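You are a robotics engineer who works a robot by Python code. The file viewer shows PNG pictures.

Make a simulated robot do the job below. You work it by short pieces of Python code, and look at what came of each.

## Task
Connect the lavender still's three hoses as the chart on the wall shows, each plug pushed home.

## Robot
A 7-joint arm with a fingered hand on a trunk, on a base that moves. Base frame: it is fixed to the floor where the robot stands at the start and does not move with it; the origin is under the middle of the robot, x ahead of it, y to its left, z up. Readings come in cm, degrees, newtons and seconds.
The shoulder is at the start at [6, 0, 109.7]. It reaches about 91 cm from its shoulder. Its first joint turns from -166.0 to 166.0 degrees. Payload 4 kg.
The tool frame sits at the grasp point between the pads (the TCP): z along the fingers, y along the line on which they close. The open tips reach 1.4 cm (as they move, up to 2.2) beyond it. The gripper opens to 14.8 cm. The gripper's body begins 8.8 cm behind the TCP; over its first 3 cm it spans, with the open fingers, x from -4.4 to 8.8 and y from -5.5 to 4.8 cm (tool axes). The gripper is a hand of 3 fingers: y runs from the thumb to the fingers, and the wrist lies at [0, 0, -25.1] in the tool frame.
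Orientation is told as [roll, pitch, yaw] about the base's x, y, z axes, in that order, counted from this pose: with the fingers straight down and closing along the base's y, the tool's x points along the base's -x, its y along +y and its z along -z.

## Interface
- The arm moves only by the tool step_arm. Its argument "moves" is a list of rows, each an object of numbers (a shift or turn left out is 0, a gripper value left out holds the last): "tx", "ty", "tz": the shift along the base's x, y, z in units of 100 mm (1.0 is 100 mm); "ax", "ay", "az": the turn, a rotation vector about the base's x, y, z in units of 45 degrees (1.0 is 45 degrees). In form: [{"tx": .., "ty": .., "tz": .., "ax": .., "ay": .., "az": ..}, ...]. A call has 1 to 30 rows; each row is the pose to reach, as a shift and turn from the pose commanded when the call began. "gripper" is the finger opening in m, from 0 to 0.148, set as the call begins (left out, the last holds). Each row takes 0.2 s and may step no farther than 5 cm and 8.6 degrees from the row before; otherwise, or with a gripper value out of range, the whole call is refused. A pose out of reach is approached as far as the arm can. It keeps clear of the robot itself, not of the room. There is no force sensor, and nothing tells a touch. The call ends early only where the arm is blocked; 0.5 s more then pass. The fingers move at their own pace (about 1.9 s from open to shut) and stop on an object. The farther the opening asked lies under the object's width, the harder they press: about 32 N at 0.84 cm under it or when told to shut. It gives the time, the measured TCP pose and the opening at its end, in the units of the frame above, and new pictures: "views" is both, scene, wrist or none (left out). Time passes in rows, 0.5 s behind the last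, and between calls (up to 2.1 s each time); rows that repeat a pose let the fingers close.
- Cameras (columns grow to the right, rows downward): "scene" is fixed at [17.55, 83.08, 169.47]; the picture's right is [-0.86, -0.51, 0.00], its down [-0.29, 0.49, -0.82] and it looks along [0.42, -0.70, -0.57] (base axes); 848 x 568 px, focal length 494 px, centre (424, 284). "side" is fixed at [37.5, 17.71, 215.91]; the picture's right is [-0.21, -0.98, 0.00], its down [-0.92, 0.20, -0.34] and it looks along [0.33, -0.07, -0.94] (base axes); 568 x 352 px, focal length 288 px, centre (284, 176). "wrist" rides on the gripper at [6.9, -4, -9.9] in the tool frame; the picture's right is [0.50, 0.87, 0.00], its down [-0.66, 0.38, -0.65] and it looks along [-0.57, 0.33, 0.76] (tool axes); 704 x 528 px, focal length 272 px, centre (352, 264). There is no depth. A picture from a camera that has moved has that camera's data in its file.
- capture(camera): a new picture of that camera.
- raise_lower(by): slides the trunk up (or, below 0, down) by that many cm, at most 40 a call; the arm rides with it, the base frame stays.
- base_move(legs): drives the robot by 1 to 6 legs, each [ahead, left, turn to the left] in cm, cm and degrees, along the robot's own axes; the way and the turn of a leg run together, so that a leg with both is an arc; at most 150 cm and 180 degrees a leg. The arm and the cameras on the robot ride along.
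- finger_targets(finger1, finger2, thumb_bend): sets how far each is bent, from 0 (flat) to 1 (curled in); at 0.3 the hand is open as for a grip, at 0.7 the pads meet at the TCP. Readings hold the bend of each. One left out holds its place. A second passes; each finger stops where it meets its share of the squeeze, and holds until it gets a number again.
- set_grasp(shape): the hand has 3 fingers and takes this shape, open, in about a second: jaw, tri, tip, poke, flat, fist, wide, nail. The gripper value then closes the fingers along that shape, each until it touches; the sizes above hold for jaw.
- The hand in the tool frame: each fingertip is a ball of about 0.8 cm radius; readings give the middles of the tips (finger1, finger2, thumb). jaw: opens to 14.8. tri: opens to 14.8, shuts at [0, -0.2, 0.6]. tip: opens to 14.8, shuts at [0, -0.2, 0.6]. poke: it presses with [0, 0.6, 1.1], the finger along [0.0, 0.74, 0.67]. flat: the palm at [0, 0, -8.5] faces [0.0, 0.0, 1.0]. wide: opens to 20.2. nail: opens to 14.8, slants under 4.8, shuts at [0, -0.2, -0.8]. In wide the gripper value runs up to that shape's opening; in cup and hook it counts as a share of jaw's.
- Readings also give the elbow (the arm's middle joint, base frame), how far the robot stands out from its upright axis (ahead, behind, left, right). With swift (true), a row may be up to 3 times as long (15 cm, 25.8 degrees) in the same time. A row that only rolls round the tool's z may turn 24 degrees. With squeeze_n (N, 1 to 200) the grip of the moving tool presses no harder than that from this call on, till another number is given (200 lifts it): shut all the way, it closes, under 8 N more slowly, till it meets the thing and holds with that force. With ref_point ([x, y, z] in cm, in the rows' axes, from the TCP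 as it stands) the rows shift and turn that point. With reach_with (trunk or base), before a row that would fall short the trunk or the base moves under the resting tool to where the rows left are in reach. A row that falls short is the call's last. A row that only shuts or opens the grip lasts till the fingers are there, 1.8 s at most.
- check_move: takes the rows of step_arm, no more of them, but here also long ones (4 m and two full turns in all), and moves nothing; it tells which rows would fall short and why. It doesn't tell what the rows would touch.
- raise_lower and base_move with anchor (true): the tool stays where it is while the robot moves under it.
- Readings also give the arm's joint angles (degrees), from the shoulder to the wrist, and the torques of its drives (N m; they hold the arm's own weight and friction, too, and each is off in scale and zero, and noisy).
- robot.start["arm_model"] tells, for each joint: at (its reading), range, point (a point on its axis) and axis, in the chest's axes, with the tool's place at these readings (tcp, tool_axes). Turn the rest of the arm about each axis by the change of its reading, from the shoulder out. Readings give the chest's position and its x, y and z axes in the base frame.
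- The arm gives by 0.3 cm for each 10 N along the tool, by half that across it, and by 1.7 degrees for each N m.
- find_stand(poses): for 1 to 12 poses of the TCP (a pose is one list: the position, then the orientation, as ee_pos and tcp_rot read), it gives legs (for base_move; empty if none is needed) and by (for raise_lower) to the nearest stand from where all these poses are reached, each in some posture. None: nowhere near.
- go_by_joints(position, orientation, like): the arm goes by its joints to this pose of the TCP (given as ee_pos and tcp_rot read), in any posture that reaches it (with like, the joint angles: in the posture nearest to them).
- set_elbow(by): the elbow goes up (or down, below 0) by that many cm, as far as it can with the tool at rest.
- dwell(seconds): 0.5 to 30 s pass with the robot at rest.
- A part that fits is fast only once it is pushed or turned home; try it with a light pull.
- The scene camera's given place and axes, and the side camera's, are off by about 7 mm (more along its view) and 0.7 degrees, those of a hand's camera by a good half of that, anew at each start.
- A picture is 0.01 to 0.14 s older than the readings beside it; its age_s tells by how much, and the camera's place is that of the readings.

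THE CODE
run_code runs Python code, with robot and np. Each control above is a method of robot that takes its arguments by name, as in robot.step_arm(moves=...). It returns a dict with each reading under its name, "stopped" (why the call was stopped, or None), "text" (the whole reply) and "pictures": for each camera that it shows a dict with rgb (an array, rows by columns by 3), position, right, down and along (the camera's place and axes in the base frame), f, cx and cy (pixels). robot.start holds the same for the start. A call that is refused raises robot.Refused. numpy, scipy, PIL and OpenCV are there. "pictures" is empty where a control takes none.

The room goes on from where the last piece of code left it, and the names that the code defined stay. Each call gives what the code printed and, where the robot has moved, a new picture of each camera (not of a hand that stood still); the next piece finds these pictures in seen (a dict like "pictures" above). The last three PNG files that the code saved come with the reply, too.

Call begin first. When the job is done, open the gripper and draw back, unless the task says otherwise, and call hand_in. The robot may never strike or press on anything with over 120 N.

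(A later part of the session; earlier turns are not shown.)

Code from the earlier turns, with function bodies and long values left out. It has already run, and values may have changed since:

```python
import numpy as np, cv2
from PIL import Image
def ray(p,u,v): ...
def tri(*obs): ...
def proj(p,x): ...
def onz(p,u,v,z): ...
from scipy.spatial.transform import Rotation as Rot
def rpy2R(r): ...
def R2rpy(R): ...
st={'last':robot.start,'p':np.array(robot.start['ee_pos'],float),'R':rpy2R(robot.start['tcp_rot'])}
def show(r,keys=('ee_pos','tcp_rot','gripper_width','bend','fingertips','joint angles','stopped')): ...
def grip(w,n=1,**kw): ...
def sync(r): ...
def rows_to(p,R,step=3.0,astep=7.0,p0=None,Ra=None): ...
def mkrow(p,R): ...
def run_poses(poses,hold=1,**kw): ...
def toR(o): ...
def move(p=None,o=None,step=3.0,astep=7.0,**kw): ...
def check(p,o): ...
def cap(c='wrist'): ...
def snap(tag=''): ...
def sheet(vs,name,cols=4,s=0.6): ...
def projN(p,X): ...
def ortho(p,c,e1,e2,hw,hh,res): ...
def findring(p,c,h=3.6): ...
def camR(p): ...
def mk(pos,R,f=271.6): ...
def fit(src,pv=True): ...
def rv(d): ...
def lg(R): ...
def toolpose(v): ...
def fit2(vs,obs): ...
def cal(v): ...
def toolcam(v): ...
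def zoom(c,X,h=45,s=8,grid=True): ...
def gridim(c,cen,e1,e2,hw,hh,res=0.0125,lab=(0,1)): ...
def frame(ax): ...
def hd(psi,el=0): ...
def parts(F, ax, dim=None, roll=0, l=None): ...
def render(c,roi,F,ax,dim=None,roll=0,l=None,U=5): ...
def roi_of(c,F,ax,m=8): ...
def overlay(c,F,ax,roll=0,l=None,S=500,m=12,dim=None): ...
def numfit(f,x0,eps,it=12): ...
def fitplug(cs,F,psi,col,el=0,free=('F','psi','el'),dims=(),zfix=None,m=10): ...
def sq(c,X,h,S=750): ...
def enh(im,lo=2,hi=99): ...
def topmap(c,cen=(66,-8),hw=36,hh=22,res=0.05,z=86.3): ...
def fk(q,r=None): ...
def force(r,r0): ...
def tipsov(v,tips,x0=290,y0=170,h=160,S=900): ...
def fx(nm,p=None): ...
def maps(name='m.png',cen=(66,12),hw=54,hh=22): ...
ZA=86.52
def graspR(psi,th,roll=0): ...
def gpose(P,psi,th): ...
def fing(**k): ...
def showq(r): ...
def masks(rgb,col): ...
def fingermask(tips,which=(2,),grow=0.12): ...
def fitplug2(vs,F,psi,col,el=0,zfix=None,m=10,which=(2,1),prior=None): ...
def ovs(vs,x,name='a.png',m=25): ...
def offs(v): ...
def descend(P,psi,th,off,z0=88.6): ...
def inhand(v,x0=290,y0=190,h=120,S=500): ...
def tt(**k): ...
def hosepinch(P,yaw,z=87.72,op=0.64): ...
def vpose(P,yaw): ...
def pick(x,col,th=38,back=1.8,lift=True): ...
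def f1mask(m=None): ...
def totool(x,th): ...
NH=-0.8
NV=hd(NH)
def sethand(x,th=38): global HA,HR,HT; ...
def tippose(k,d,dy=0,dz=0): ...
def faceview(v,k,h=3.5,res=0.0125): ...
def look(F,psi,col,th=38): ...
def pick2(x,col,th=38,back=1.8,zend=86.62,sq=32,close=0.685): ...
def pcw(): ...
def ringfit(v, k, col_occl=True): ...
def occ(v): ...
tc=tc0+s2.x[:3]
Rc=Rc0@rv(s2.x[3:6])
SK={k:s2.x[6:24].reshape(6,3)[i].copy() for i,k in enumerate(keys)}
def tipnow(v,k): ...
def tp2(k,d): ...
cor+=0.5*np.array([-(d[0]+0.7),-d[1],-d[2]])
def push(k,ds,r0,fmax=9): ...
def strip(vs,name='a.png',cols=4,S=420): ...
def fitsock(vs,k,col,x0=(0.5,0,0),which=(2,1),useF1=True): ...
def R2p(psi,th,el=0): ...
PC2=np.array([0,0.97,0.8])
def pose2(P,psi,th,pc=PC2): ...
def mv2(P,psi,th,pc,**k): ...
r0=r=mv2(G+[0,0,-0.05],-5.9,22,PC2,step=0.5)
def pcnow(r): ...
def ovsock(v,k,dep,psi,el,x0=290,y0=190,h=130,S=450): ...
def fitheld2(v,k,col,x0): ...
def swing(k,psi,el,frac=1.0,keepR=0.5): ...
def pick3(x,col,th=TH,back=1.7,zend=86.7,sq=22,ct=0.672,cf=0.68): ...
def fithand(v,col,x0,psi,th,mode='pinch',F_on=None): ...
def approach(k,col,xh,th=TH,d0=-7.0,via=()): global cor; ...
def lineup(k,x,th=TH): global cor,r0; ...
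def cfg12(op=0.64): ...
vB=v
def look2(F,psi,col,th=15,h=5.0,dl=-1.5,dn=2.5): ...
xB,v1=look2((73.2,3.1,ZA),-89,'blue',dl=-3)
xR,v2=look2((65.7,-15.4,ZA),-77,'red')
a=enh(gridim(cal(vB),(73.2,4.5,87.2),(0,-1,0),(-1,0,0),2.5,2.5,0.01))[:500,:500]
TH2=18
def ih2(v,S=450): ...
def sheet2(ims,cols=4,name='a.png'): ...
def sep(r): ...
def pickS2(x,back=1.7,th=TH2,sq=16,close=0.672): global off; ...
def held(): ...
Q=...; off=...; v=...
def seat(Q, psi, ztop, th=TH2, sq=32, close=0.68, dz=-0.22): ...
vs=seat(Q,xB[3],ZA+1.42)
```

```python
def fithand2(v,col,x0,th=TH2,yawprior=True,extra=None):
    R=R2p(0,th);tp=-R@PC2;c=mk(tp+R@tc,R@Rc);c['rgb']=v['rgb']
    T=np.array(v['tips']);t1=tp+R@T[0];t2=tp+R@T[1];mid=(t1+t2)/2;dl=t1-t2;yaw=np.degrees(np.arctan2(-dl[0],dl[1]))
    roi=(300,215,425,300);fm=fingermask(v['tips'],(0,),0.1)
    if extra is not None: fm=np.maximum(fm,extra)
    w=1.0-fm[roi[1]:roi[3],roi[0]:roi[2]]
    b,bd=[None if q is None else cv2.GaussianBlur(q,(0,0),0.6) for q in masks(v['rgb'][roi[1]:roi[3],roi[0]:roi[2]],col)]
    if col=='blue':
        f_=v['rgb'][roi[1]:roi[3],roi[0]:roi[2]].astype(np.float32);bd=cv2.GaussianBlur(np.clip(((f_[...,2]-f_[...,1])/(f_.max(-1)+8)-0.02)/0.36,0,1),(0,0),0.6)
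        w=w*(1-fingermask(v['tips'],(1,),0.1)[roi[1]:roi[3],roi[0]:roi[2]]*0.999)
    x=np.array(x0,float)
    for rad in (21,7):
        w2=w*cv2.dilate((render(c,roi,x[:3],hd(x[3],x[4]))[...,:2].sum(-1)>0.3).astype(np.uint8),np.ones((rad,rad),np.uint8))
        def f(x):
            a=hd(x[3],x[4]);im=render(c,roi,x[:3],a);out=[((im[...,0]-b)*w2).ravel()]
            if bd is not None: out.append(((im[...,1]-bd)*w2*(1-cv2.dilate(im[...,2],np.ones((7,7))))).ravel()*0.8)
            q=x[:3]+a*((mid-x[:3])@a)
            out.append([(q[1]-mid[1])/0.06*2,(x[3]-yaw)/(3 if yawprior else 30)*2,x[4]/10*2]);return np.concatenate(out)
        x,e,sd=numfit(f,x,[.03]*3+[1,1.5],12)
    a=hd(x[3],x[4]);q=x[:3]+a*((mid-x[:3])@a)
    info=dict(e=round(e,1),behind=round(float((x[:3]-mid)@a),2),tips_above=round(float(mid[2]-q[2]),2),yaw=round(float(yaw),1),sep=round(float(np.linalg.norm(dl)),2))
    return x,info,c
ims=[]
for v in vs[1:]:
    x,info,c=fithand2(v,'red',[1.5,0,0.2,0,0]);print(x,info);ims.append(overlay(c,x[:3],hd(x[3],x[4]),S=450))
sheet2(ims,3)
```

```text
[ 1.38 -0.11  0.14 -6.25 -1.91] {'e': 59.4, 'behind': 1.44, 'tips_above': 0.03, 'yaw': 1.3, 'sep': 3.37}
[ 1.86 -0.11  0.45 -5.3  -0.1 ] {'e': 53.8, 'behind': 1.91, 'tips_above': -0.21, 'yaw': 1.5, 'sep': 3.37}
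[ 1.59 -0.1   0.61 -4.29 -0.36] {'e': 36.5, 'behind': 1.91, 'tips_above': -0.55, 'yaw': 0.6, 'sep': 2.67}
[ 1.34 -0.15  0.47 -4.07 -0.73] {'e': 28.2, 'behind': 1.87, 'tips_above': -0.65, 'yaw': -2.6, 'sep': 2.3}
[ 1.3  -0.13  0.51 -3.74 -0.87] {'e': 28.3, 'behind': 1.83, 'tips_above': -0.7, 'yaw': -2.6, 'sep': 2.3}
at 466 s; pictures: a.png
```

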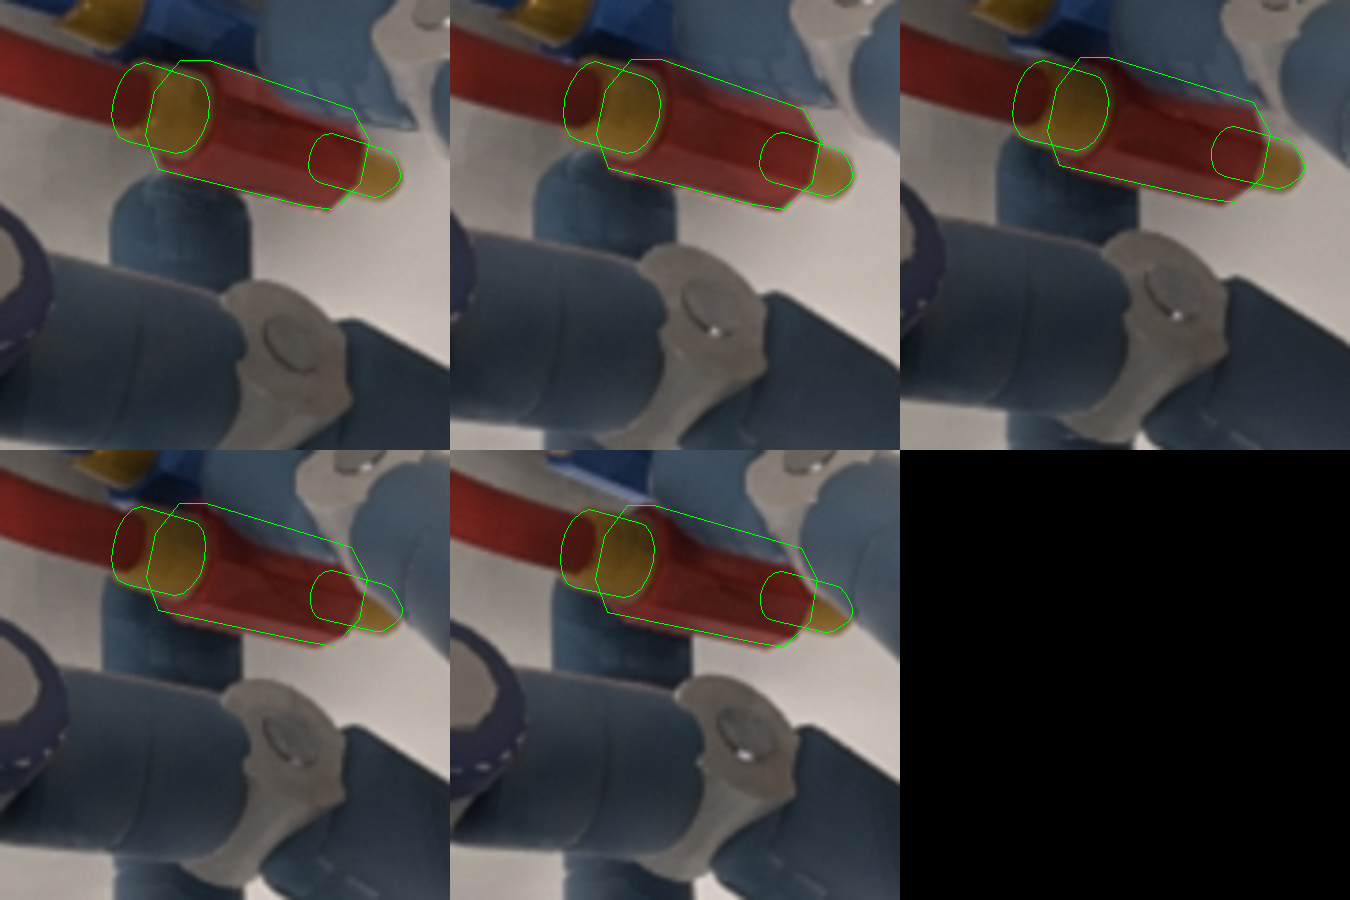

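```python
vs=[]
for b in (0.92,0.87,0.85,0.835,0.82):
    r=fing(thumb_bend=b);r=robot.dwell(seconds=0.5);st['last']=r;print(b,r['bend'],r['fingertips'],sep(r));vs.append(snap())
sheet2([ih2(v) for v in vs],3)
```

```text
0.92 [0.67, 0.68, 0.93] [[1.2, 0.53, 0.72], [-1.16, 0.3, 0.71], [-0.05, 2.31, -2.77]] 2.37
0.87 [0.67, 0.68, 0.92] [[1.18, 0.5, 0.7], [-1.14, 0.37, 0.66], [-0.04, 1.7, -1.74]] 2.32
0.85 [0.68, 0.67, 0.87] [[1.08, 0.46, 0.63], [-1.23, 0.48, 0.52], [0.0, 1.76, -1.89]] 2.31
0.835 [0.67, 0.67, 0.84] [[1.19, 0.53, 0.58], [-1.21, 0.6, 0.71], [-0.02, 1.4, -1.79]] 2.4
0.82 [0.67, 0.7, 0.95] [[1.13, 0.74, 0.63], [-0.8, 0.24, 0.5], [0.01, 2.13, -2.12]] 2.0
at 475 s; pictures: scene, wrist, side, a.png
```

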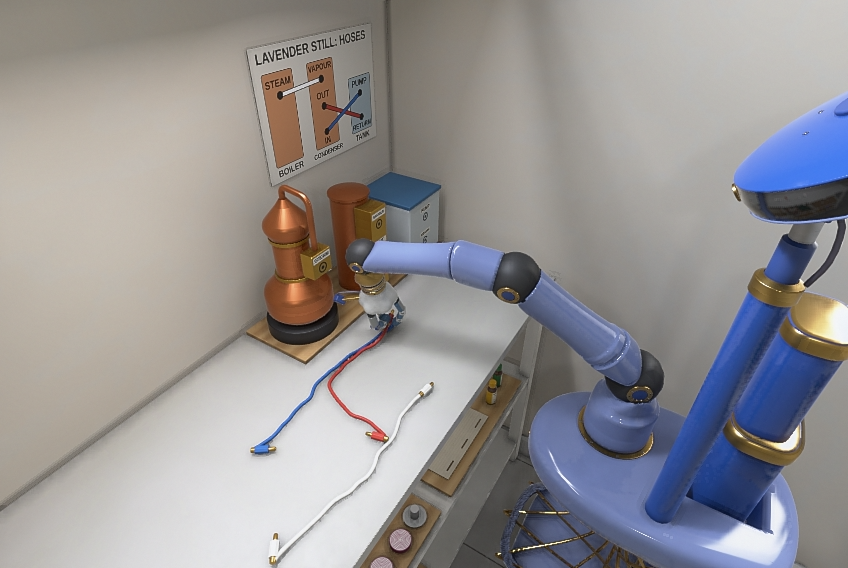

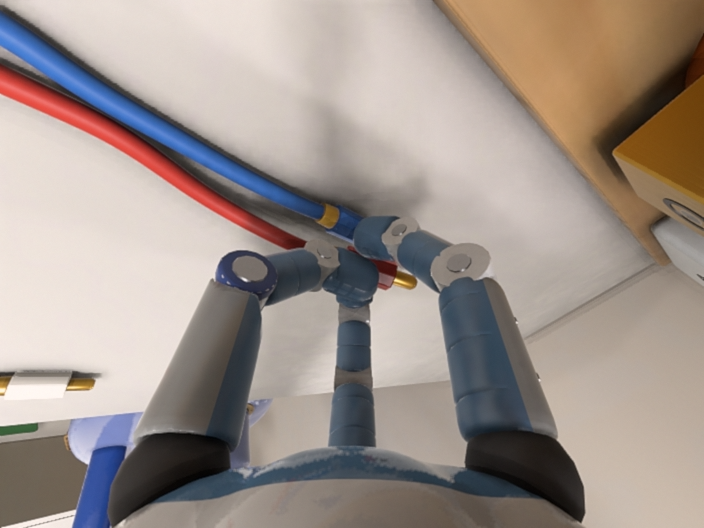

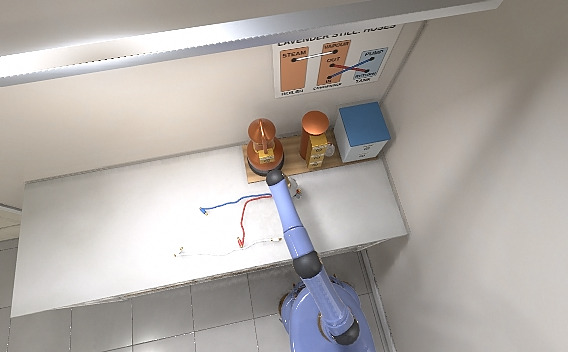

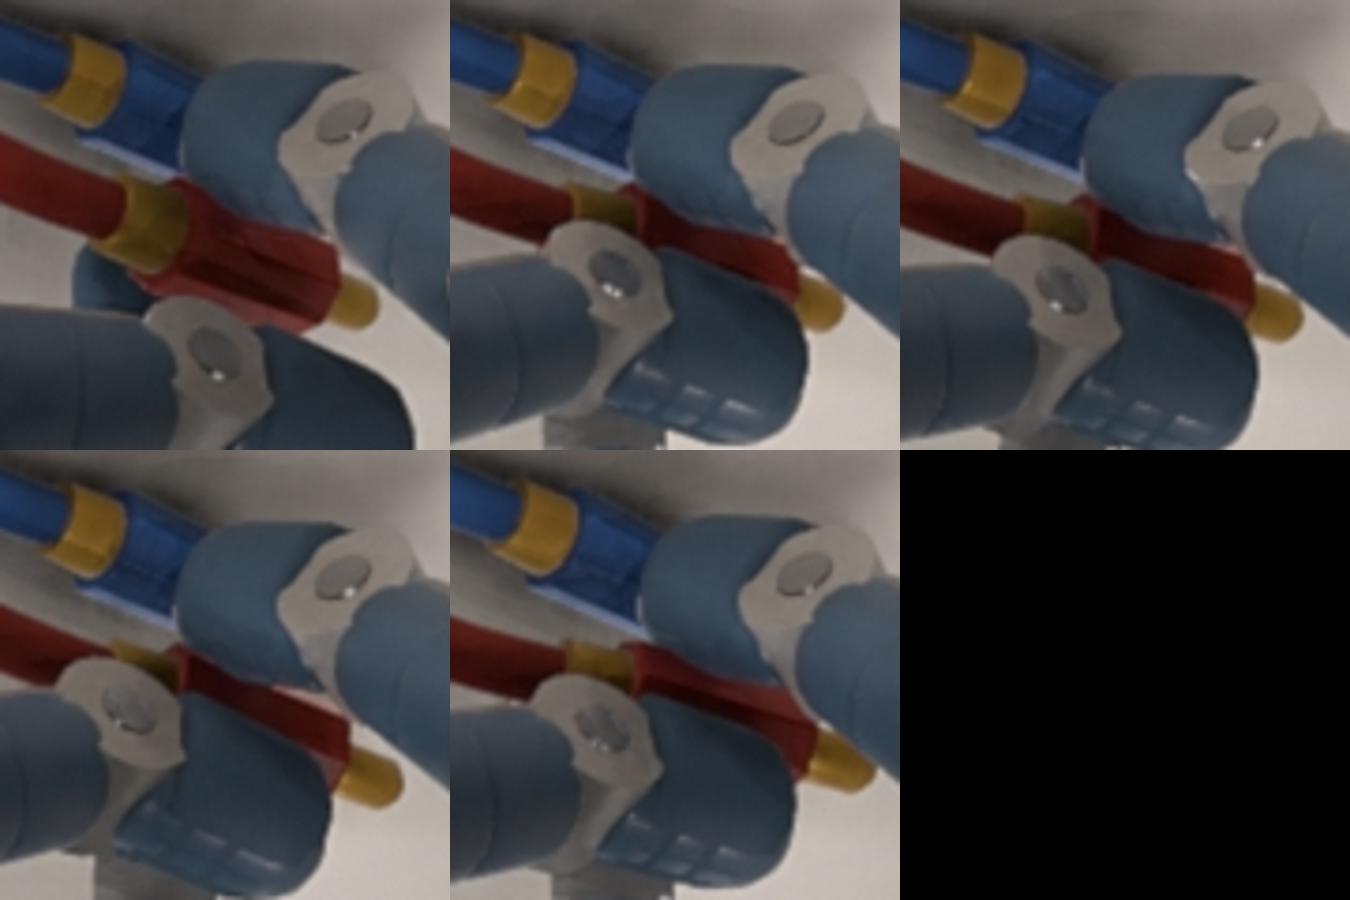

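```python
r=fing(thumb_bend=1.0);r=robot.dwell(seconds=0.5);st['last']=r;print(r['fingertips'],sep(r));vs=[snap()]
r=mv2((Q[0],Q[1],87.7),xB[3],TH2,PC2,step=0.3);vs.append(snap())
r=fing(finger1=0.655,finger2=0.655);vs.append(snap());r=fing(finger1=0.645,finger2=0.645);print(r['fingertips'],sep(r));vs.append(snap())
ims=[ih2(v) for v in vs]
for v in vs:
    x,info,c=fithand2(v,'red',[1.7,0,0.4,0,0]);print(x,info);ims.append(overlay(c,x[:3],hd(x[3],x[4]),S=450))
sheet2(ims,4)
```

```text
[[0.51, 0.63, 0.45], [-1.01, 0.62, 0.54], [0.0, 2.78, -3.77]] 1.52
[[1.75, 0.91, 0.58], [-1.65, 0.91, 0.65], [0.01, 2.77, -3.9]] 3.4
[ 0.97 -0.12  1.12  3.87  7.39] {'e': 170.4, 'behind': 1.5, 'tips_above': -0.75, 'yaw': 0.7, 'sep': 1.52}
[ 1.03 -0.28  1.19 -3.15  1.11] {'e': 218.2, 'behind': 1.36, 'tips_above': -1.0, 'yaw': -7.9, 'sep': 1.58}
[ 1.07 -0.27  0.68 -5.55  1.39] {'e': 72.8, 'behind': 1.36, 'tips_above': -0.52, 'yaw': 2.0, 'sep': 2.78}
[  1.45  -0.3    0.42 -11.78  -0.02] {'e': 112.8, 'behind': 1.6, 'tips_above': -0.26, 'yaw': 0.4, 'sep': 3.4}
at 483 s; pictures: scene, wrist, side, a.png
```

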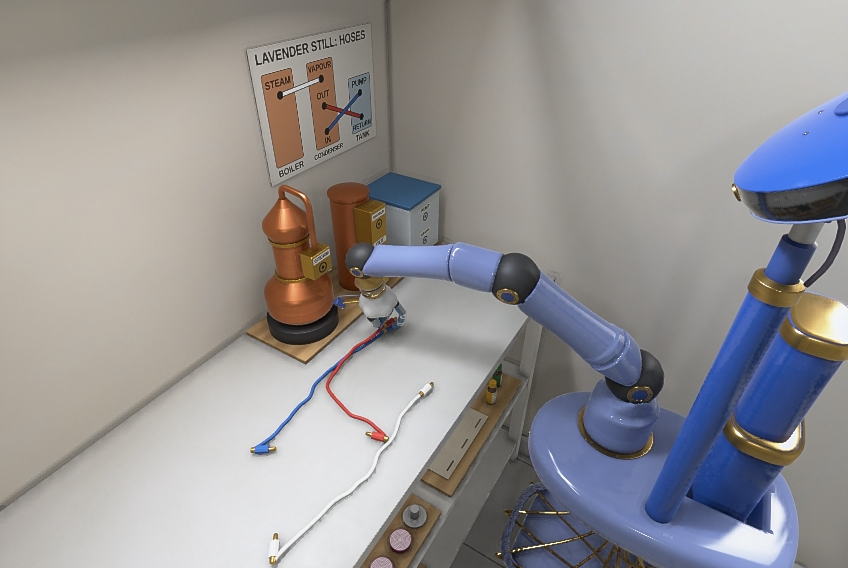

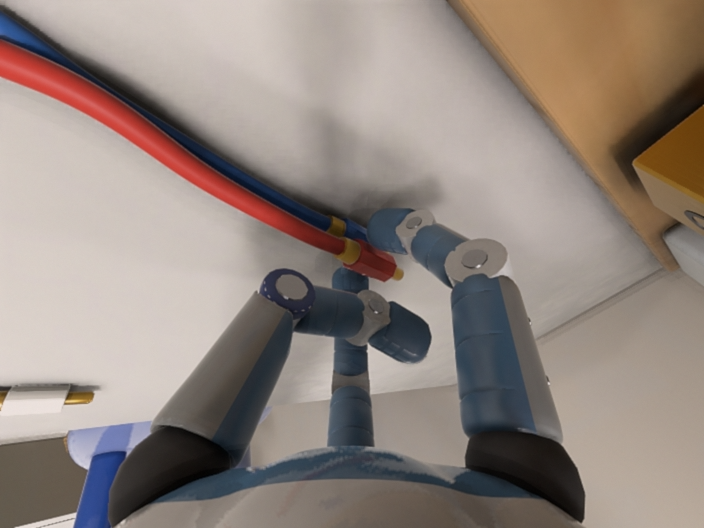

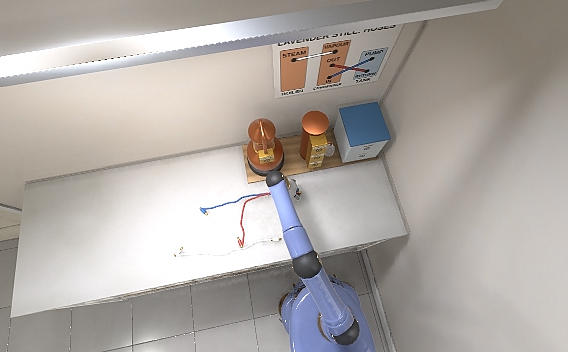

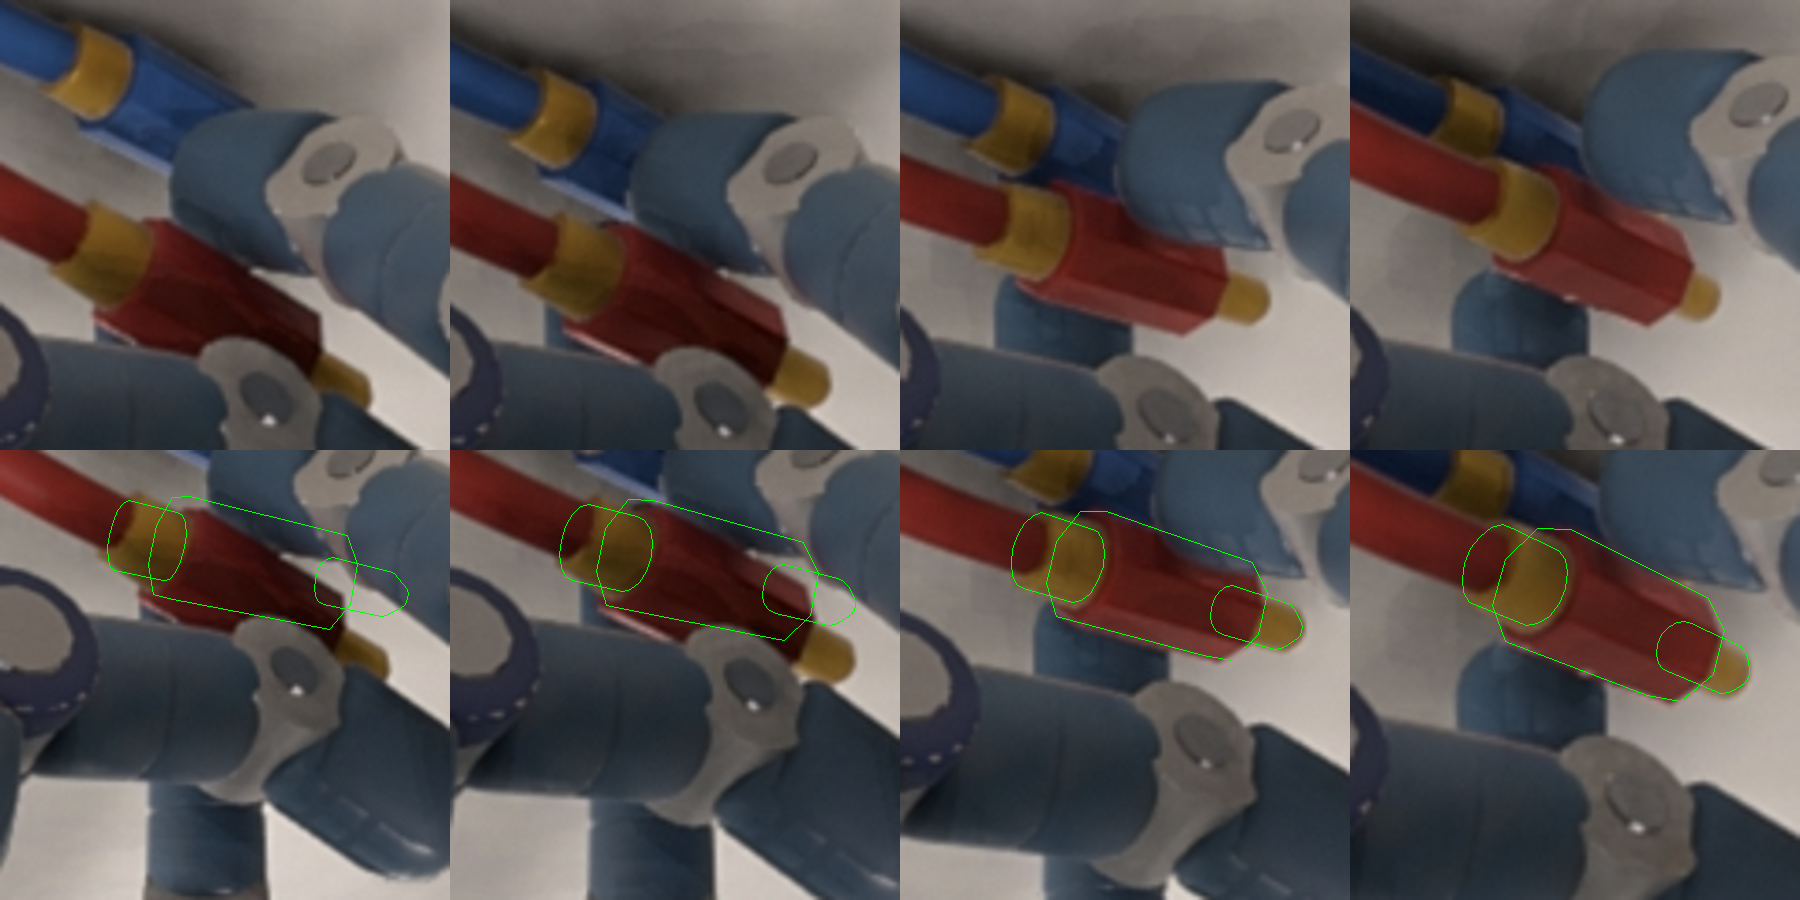

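```python
for b in (1.0,0.96,0.92):
    fing(thumb_bend=b)
    print(b,[robot.dwell(seconds=0.53)['fingertips'][2] for _ in range(4)])
st['last']=robot.dwell(seconds=0.5);v=snap();x,info,c=fithand2(v,'red',[1.45,-0.3,0.42,-10,0],yawprior=False);print(x,info)
Image.fromarray(overlay(c,x[:3],hd(x[3],x[4]),S=600,m=25)).save('a.png')
```

```text
1.0 [[-0.07, 2.86, -3.79], [0.04, 2.83, -3.8], [0.04, 2.83, -3.8], [-0.01, 2.9, -3.85]]
0.96 [[-0.01, 2.67, -3.08], [-0.01, 2.67, -3.08], [-0.01, 2.67, -3.08], [-0.01, 2.67, -3.08]]
0.92 [[-0.03, 2.27, -2.32], [-0.03, 2.27, -2.32], [-0.03, 2.27, -2.32], [-0.03, 2.27, -2.32]]
[  1.39  -0.3    0.42 -12.97  -1.02] {'e': 45.4, 'behind': 1.54, 'tips_above': -0.29, 'yaw': 0.4, 'sep': 3.4}
at 492 s; pictures: scene, wrist, side, a.png
```

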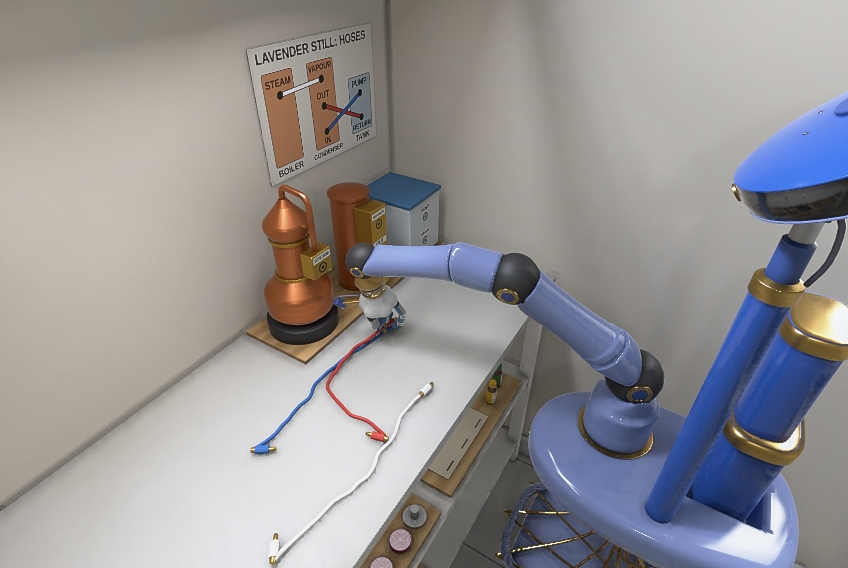

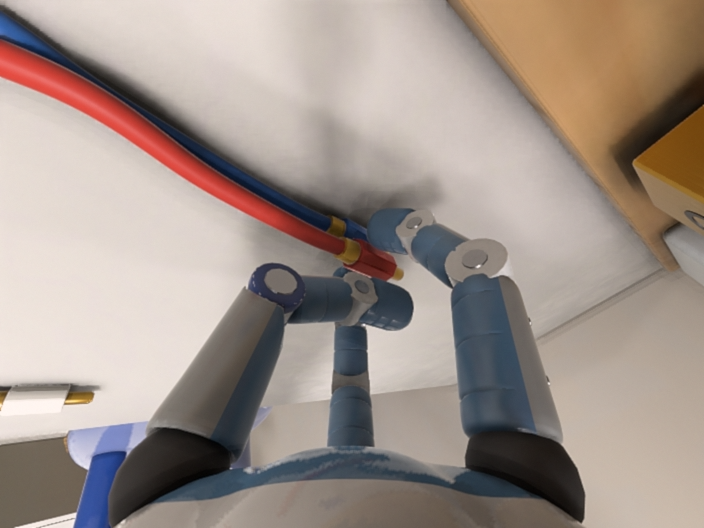

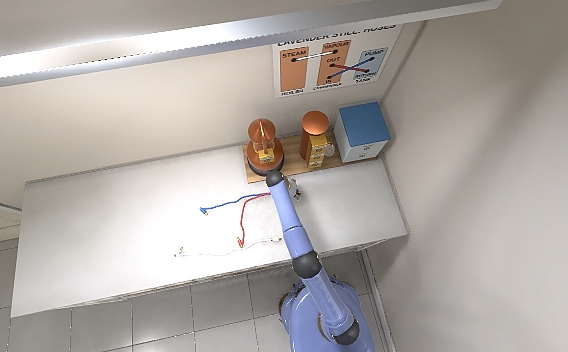

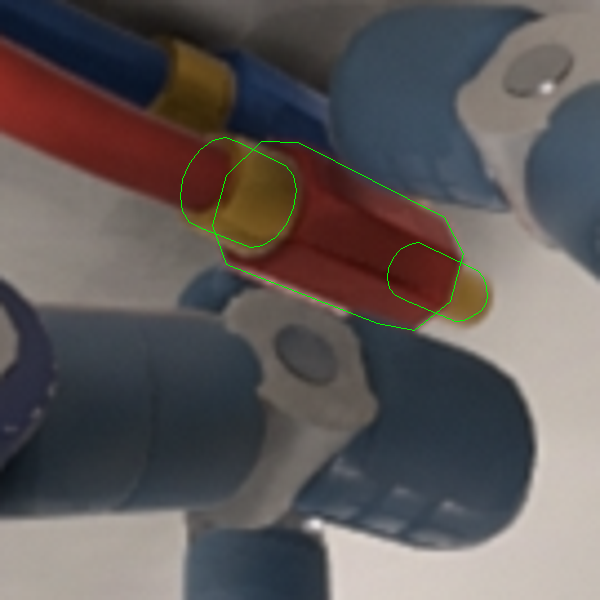

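```python
r=fing(thumb_bend=0.96)
def pc2w(): return st['p']+st['R']@PC2
psi=xB[3]-9
P=pc2w()-0.2*hd(xB[3])+[0,0,0.17]
r=move(*pose2(P,psi,TH2),step=0.3,astep=3,squeeze_n=24);vs=[snap()]
for b in (0.654,0.662,0.668):
    r=fing(finger1=b,finger2=b);print(b,r['fingertips'][:2],sep(r));vs.append(snap())
r=move(st['p']+[0,0,0.7],step=0.3);print(r['fingertips'][:2],sep(r));vs.append(snap())
r=robot.dwell(seconds=5);st['last']=r;print(r['fingertips'][:2],sep(r));vs.append(snap())
ims=[];x=[1.6,0,0.25,-2,0]
for v in vs:
    x,info,c=fithand2(v,'red',x);print(x,info);ims.append(overlay(c,x[:3],hd(x[3],x[4]),S=450))
sheet2(ims,3)
```

```text
0.654 [[1.5, 0.98, 0.58], [-1.52, 0.9, 0.65]] 3.02
0.662 [[1.42, 0.73, 0.67], [-1.25, 0.67, 0.56]] 2.67
0.668 [[1.38, 0.88, 0.66], [-1.41, 0.95, 0.62]] 2.79
[[1.38, 0.88, 0.66], [-1.41, 0.95, 0.62]] 2.79
[[1.38, 0.88, 0.66], [-1.41, 0.95, 0.62]] 2.79
[ 1.63 -0.05  0.34 -3.37 -0.12] {'e': 42.9, 'behind': 1.74, 'tips_above': -0.18, 'yaw': 0.4, 'sep': 3.4}
[ 1.5  -0.11  0.41 -3.52 -0.65] {'e': 43.7, 'behind': 1.59, 'tips_above': -0.26, 'yaw': -1.0, 'sep': 3.02}
[ 1.25 -0.02  0.46 -3.85 -1.37] {'e': 41.2, 'behind': 1.55, 'tips_above': -0.4, 'yaw': -2.0, 'sep': 2.67}
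[ 1.54 -0.06  0.48 -1.49  0.53] {'e': 27.2, 'behind': 1.65, 'tips_above': -0.33, 'yaw': 1.1, 'sep': 2.79}
[ 1.51 -0.06  0.5  -1.41  2.4 ] {'e': 24.0, 'behind': 1.63, 'tips_above': -0.3, 'yaw': 1.1, 'sep': 2.79}
[ 1.51 -0.06  0.5  -1.44  2.5 ] {'e': 23.3, 'behind': 1.63, 'tips_above': -0.3, 'yaw': 1.1, 'sep': 2.79}
at 503 s; pictures: scene, wrist, side, a.png
```

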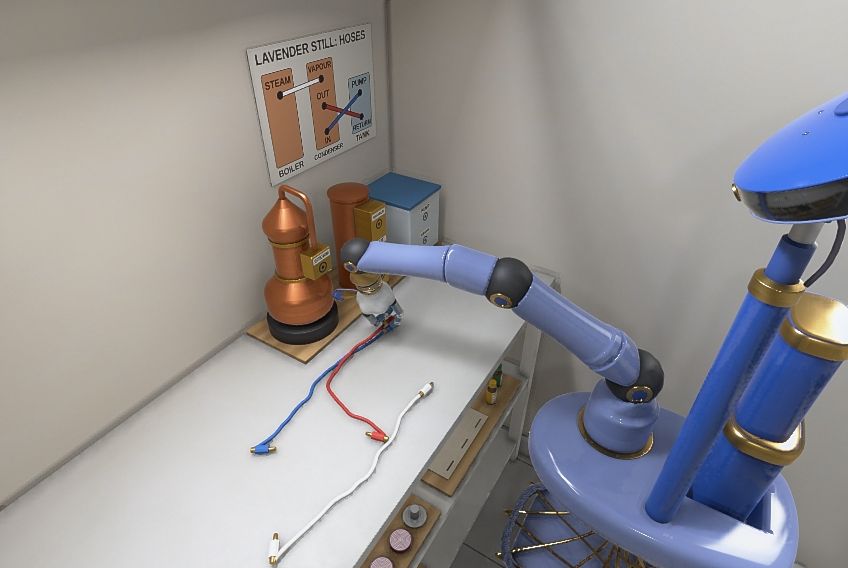

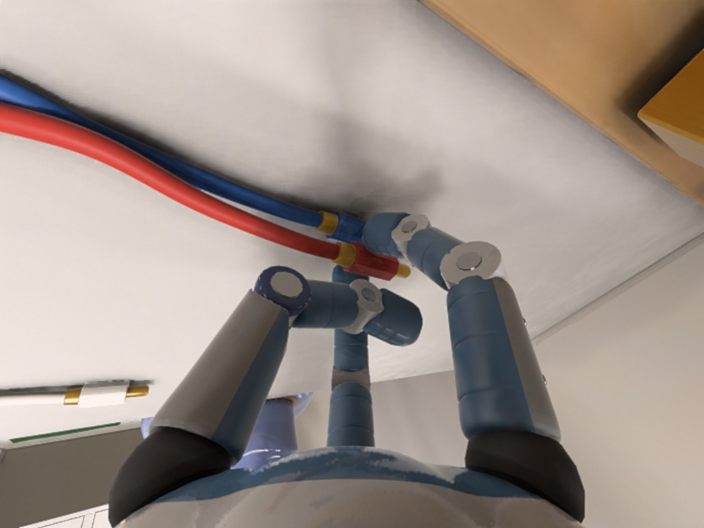

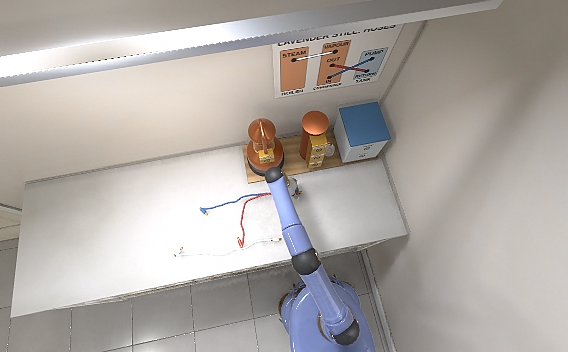

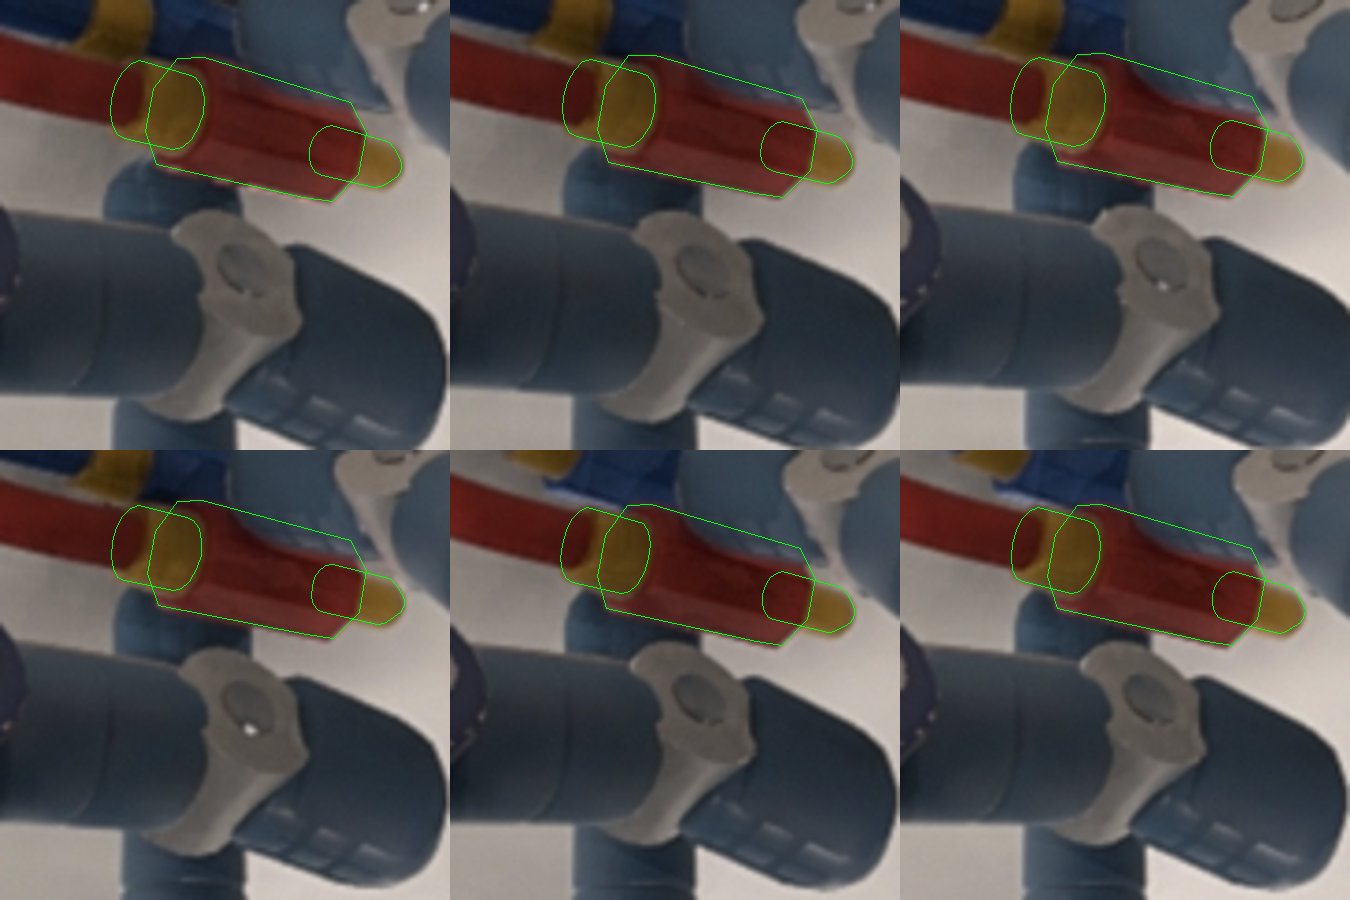

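```python
xh=x.copy()
r=move(st['p']+[-3,-3,1.5],step=1.0)
r=robot.raise_lower(by=12,anchor=True);sync(r);showq(r)
r=robot.base_move(legs=[[3,-2,0]],anchor=True);sync(r);showq(r);print(r['robot x, y, heading'],sep(r))
def sethand2(x,th=TH2):
    global HT,HA,HR
    R=R2p(0,th);a=R.T@hd(x[3],x[4]);HT=PC2+R.T@x[:3]+1.4*a;HA=a
    R=R2p(NH,th);w=R@a;ax=np.cross(w,NV);HR=Rot.from_rotvec(ax/np.linalg.norm(ax)*np.arcsin(np.linalg.norm(ax))).as_matrix()@R
ims=[]
def chk(col):
    global xh
    v=snap();xh,info,c=fithand2(v,col,xh);print(xh,info);ims.append(overlay(c,xh[:3],hd(xh[3],xh[4]),S=450));return info['sep']>2.4 and info['e']<150
ok=chk('red')
for P,ps in (((67,-12,89.5),-75),((68,-22,89.5),-40),((71,-28,90.5),-5)):
    if not ok: break
    r=move(*pose2(P,ps,TH2),step=1.2,astep=4);ok=chk('red')
if ok:
    sethand2(xh);r=move(*tippose('RET',-5),step=1.0,astep=4);showq(r);ok=chk('red');print(check(*tippose('RET',2)))
sheet2(ims,3)
```

```text
[70.25, 3.11, 90.57] [17.9, -0.1, 172.7] q [-24.5, 47.9, -22.4, 75.5, -0.7, 63.8, 105.8] elbow [41.27, 9.68, 127.74] trunk [-51.1, 7.9] None
[70.28, 3.05, 90.55] [17.9, -0.1, 172.7] q [-28.7, 43.9, -22.9, 83.4, -1.3, 60.8, 108.8] elbow [42.43, 8.94, 129.45] trunk [-50.9, 8.1] None
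[13.26, -1.73, -0.1] 2.79
[ 1.47 -0.08  0.62 -1.79  6.71] {'e': 42.2, 'behind': 1.62, 'tips_above': -0.29, 'yaw': 1.1, 'sep': 2.79}
[ 1.45 -0.07  0.64 -1.37  7.45] {'e': 29.9, 'behind': 1.6, 'tips_above': -0.29, 'yaw': 1.1, 'sep': 2.79}
[ 1.38 -0.11  0.69 -4.64  7.45] {'e': 20.9, 'behind': 1.65, 'tips_above': -0.36, 'yaw': -3.3, 'sep': 2.7}
[ 1.37 -0.17  0.77 -6.5  10.47] {'e': 29.4, 'behind': 1.68, 'tips_above': -0.34, 'yaw': -3.3, 'sep': 2.7}
[73.45, -28.9, 92.68] [7.4, 0.4, -84.4] q [37.8, 48.1, 18.0, 67.6, -10.4, 60.0, -27.3] elbow [41.29, -18.25, 127.16] trunk [-50.9, 8.1] None
[ 1.33 -0.17  0.87 -6.68 13.96] {'e': 52.4, 'behind': 1.69, 'tips_above': -0.34, 'yaw': -3.3, 'sep': 2.7}
every row is in reach
fingertips at the last pose, as now bent (base frame): [[81.3, -27.6, 92.2], [81.5, -30.4, 92.2], [82.7, -28.9, 96.1]]
at 517 s; pictures: scene, wrist, side, a.png
```

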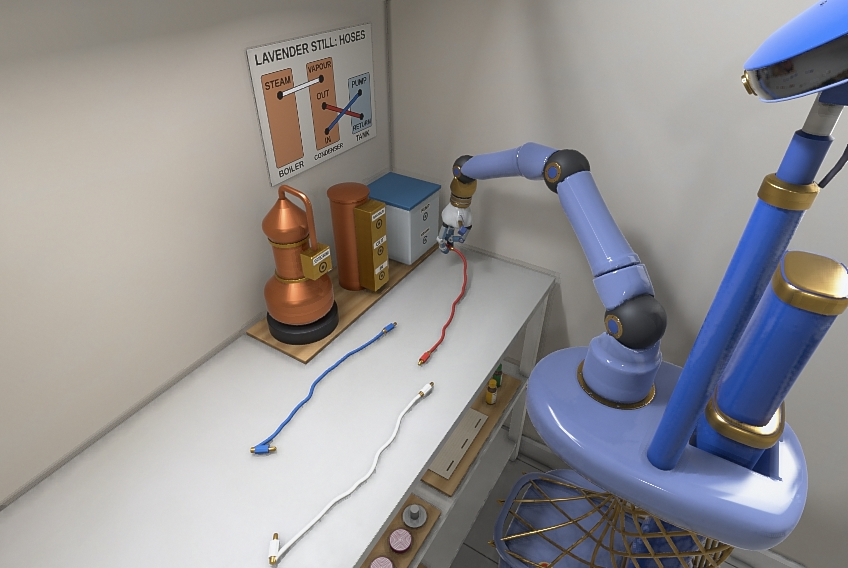

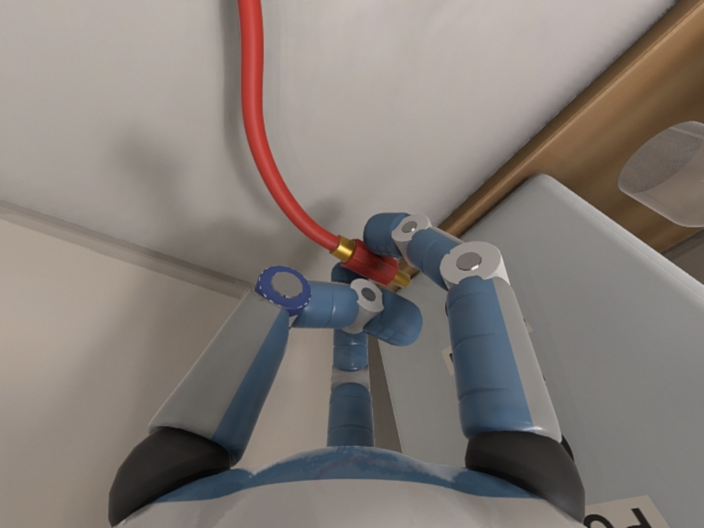

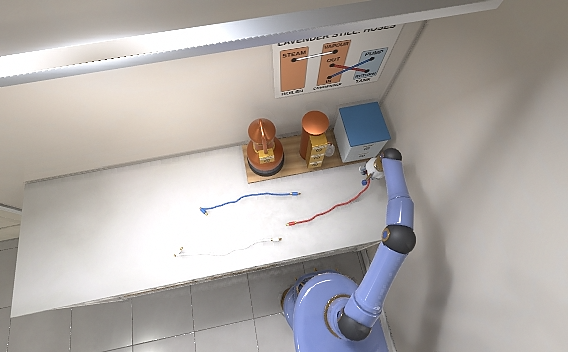

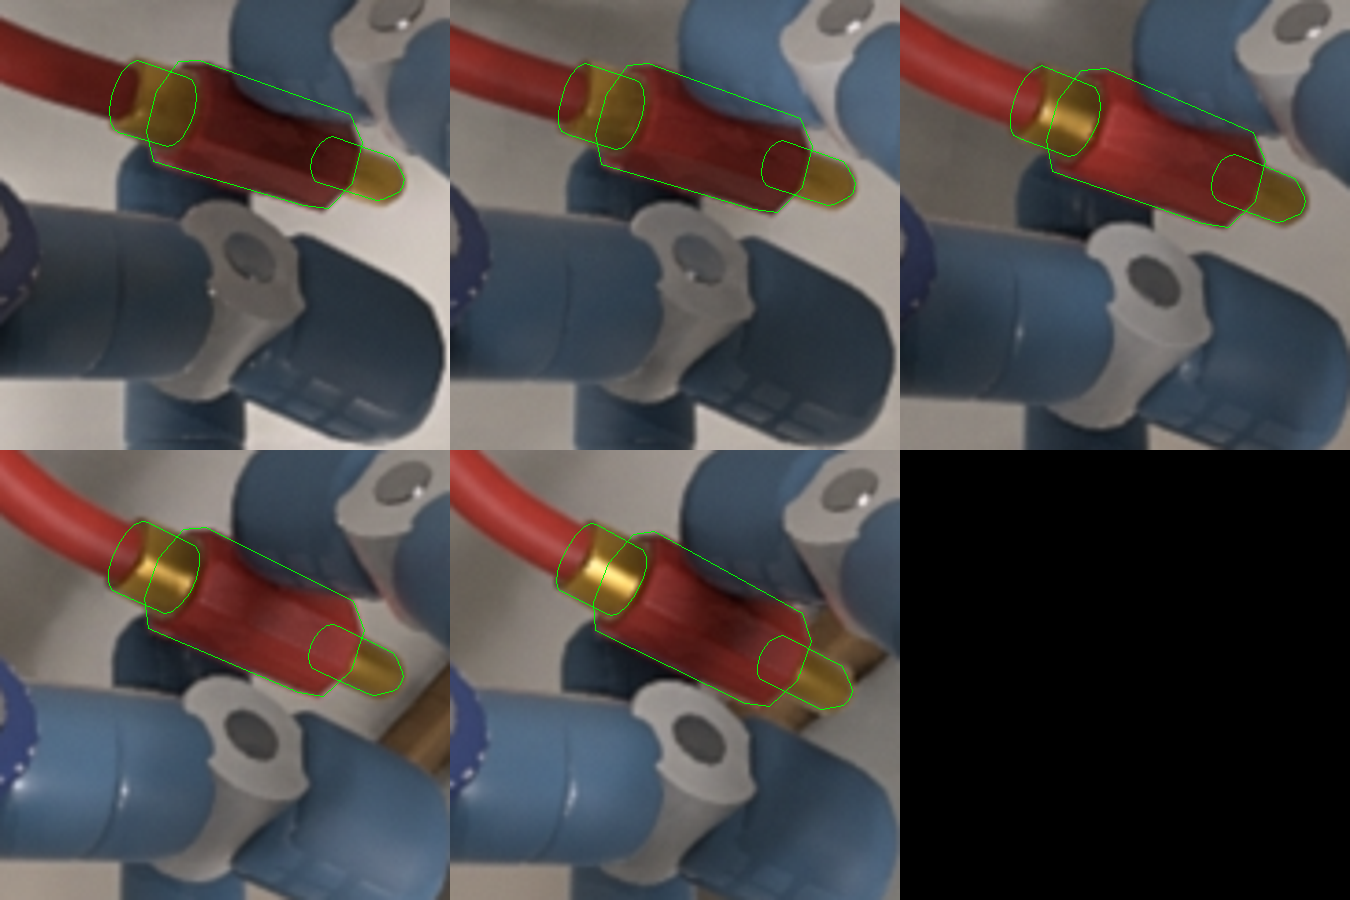

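```python
def sethand2(x,th=TH2,elev=0.0):
    global HT,HA,HR
    R=R2p(0,th);a=R.T@hd(x[3],x[4]);HT=PC2+R.T@x[:3]+1.4*a;HA=a
    R=R2p(NH,th);w=R@a;t=hd(NH,elev);ax=np.cross(w,t);HR=Rot.from_rotvec(ax/np.linalg.norm(ax)*np.arcsin(np.linalg.norm(ax))).as_matrix()@R
def lineup2(k,col,thmin=13,dds=(-3.5,-2.2,-1.3,-0.7,-0.3)):
    global cor,r0,xh
    cor=np.zeros(3);os_=[];ims=[]
    for dd in dds:
        sethand2(xh,elev=max(0,xh[4]-(TH2-thmin)))
        r=move(*tp2(k,dd),step=0.7,astep=3);v=snap();xh,info,c=fithand2(v,col,xh)
        R=R2p(0,TH2);Tt=PC2+R.T@(xh[:3]+1.4*hd(xh[3],xh[4]));cc=cal(v);T=cc['tp']+cc['tR']@Tt-SK[k]
        os_.append(offs(v));cor=-np.mean(os_[-3:],0);a=cc['tR']@R.T@hd(xh[3],xh[4])
        print(dd,'tip',T,'head/el',np.degrees([np.arctan2(a[1],a[0]),np.arcsin(a[2])]),xh,info)
        if info['sep']<2.3: print('LOST?');break
    r0=r
    im=inhand(v,310,200,130,650);s=5;ph=np.linspace(0,2*np.pi,40);l=np.cross([0,0,1],NV)
    for rad in (0.44,1.3):
        uv=(projN(cc,SK[k]+rad*(np.cos(ph)[:,None]*l+np.sin(ph)[:,None]*np.array([0,0,1.])))-[310,200])*s;cv2.polylines(im,[uv.round().astype(np.int32)],True,(0,255,255),1)
    Image.fromarray(np.hstack([im,overlay(c,xh[:3],hd(xh[3],xh[4]),S=650),sq(fx('scene'),SK[k]-NV*2,20,650)])).save('a.png');return v
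v=lineup2('RET','red')
```

```text
-3.5 tip [-3.44  0.04  0.09] head/el [-1.31  8.68] [ 1.32 -0.18  0.86 -7.09 13.67] {'e': 38.8, 'behind': 1.68, 'tips_above': -0.35, 'yaw': -3.3, 'sep': 2.7}
-2.2 tip [-2.21  0.09 -0.01] head/el [-0.95  8.99] [ 1.31 -0.18  0.87 -7.11 13.95] {'e': 38.6, 'behind': 1.67, 'tips_above': -0.35, 'yaw': -3.3, 'sep': 2.7}
-1.3 tip [-1.35 -0.04 -0.02] head/el [-0.78  9.84] [ 1.32 -0.18  0.89 -7.03 14.78] {'e': 39.8, 'behind': 1.69, 'tips_above': -0.33, 'yaw': -3.3, 'sep': 2.7}
-0.7 tip [-0.81 -0.16 -0.09] head/el [-0.96 10.03] [ 1.32 -0.19  0.88 -7.17 14.97] {'e': 38.8, 'behind': 1.69, 'tips_above': -0.32, 'yaw': -3.3, 'sep': 2.7}
-0.3 tip [-0.33  0.08 -0.05] head/el [-0.6  10.81] [ 1.31 -0.17  0.92 -6.81 15.76] {'e': 48.3, 'behind': 1.69, 'tips_above': -0.34, 'yaw': -3.3, 'sep': 2.7}
at 521 s; pictures: scene, wrist, side, a.png
```

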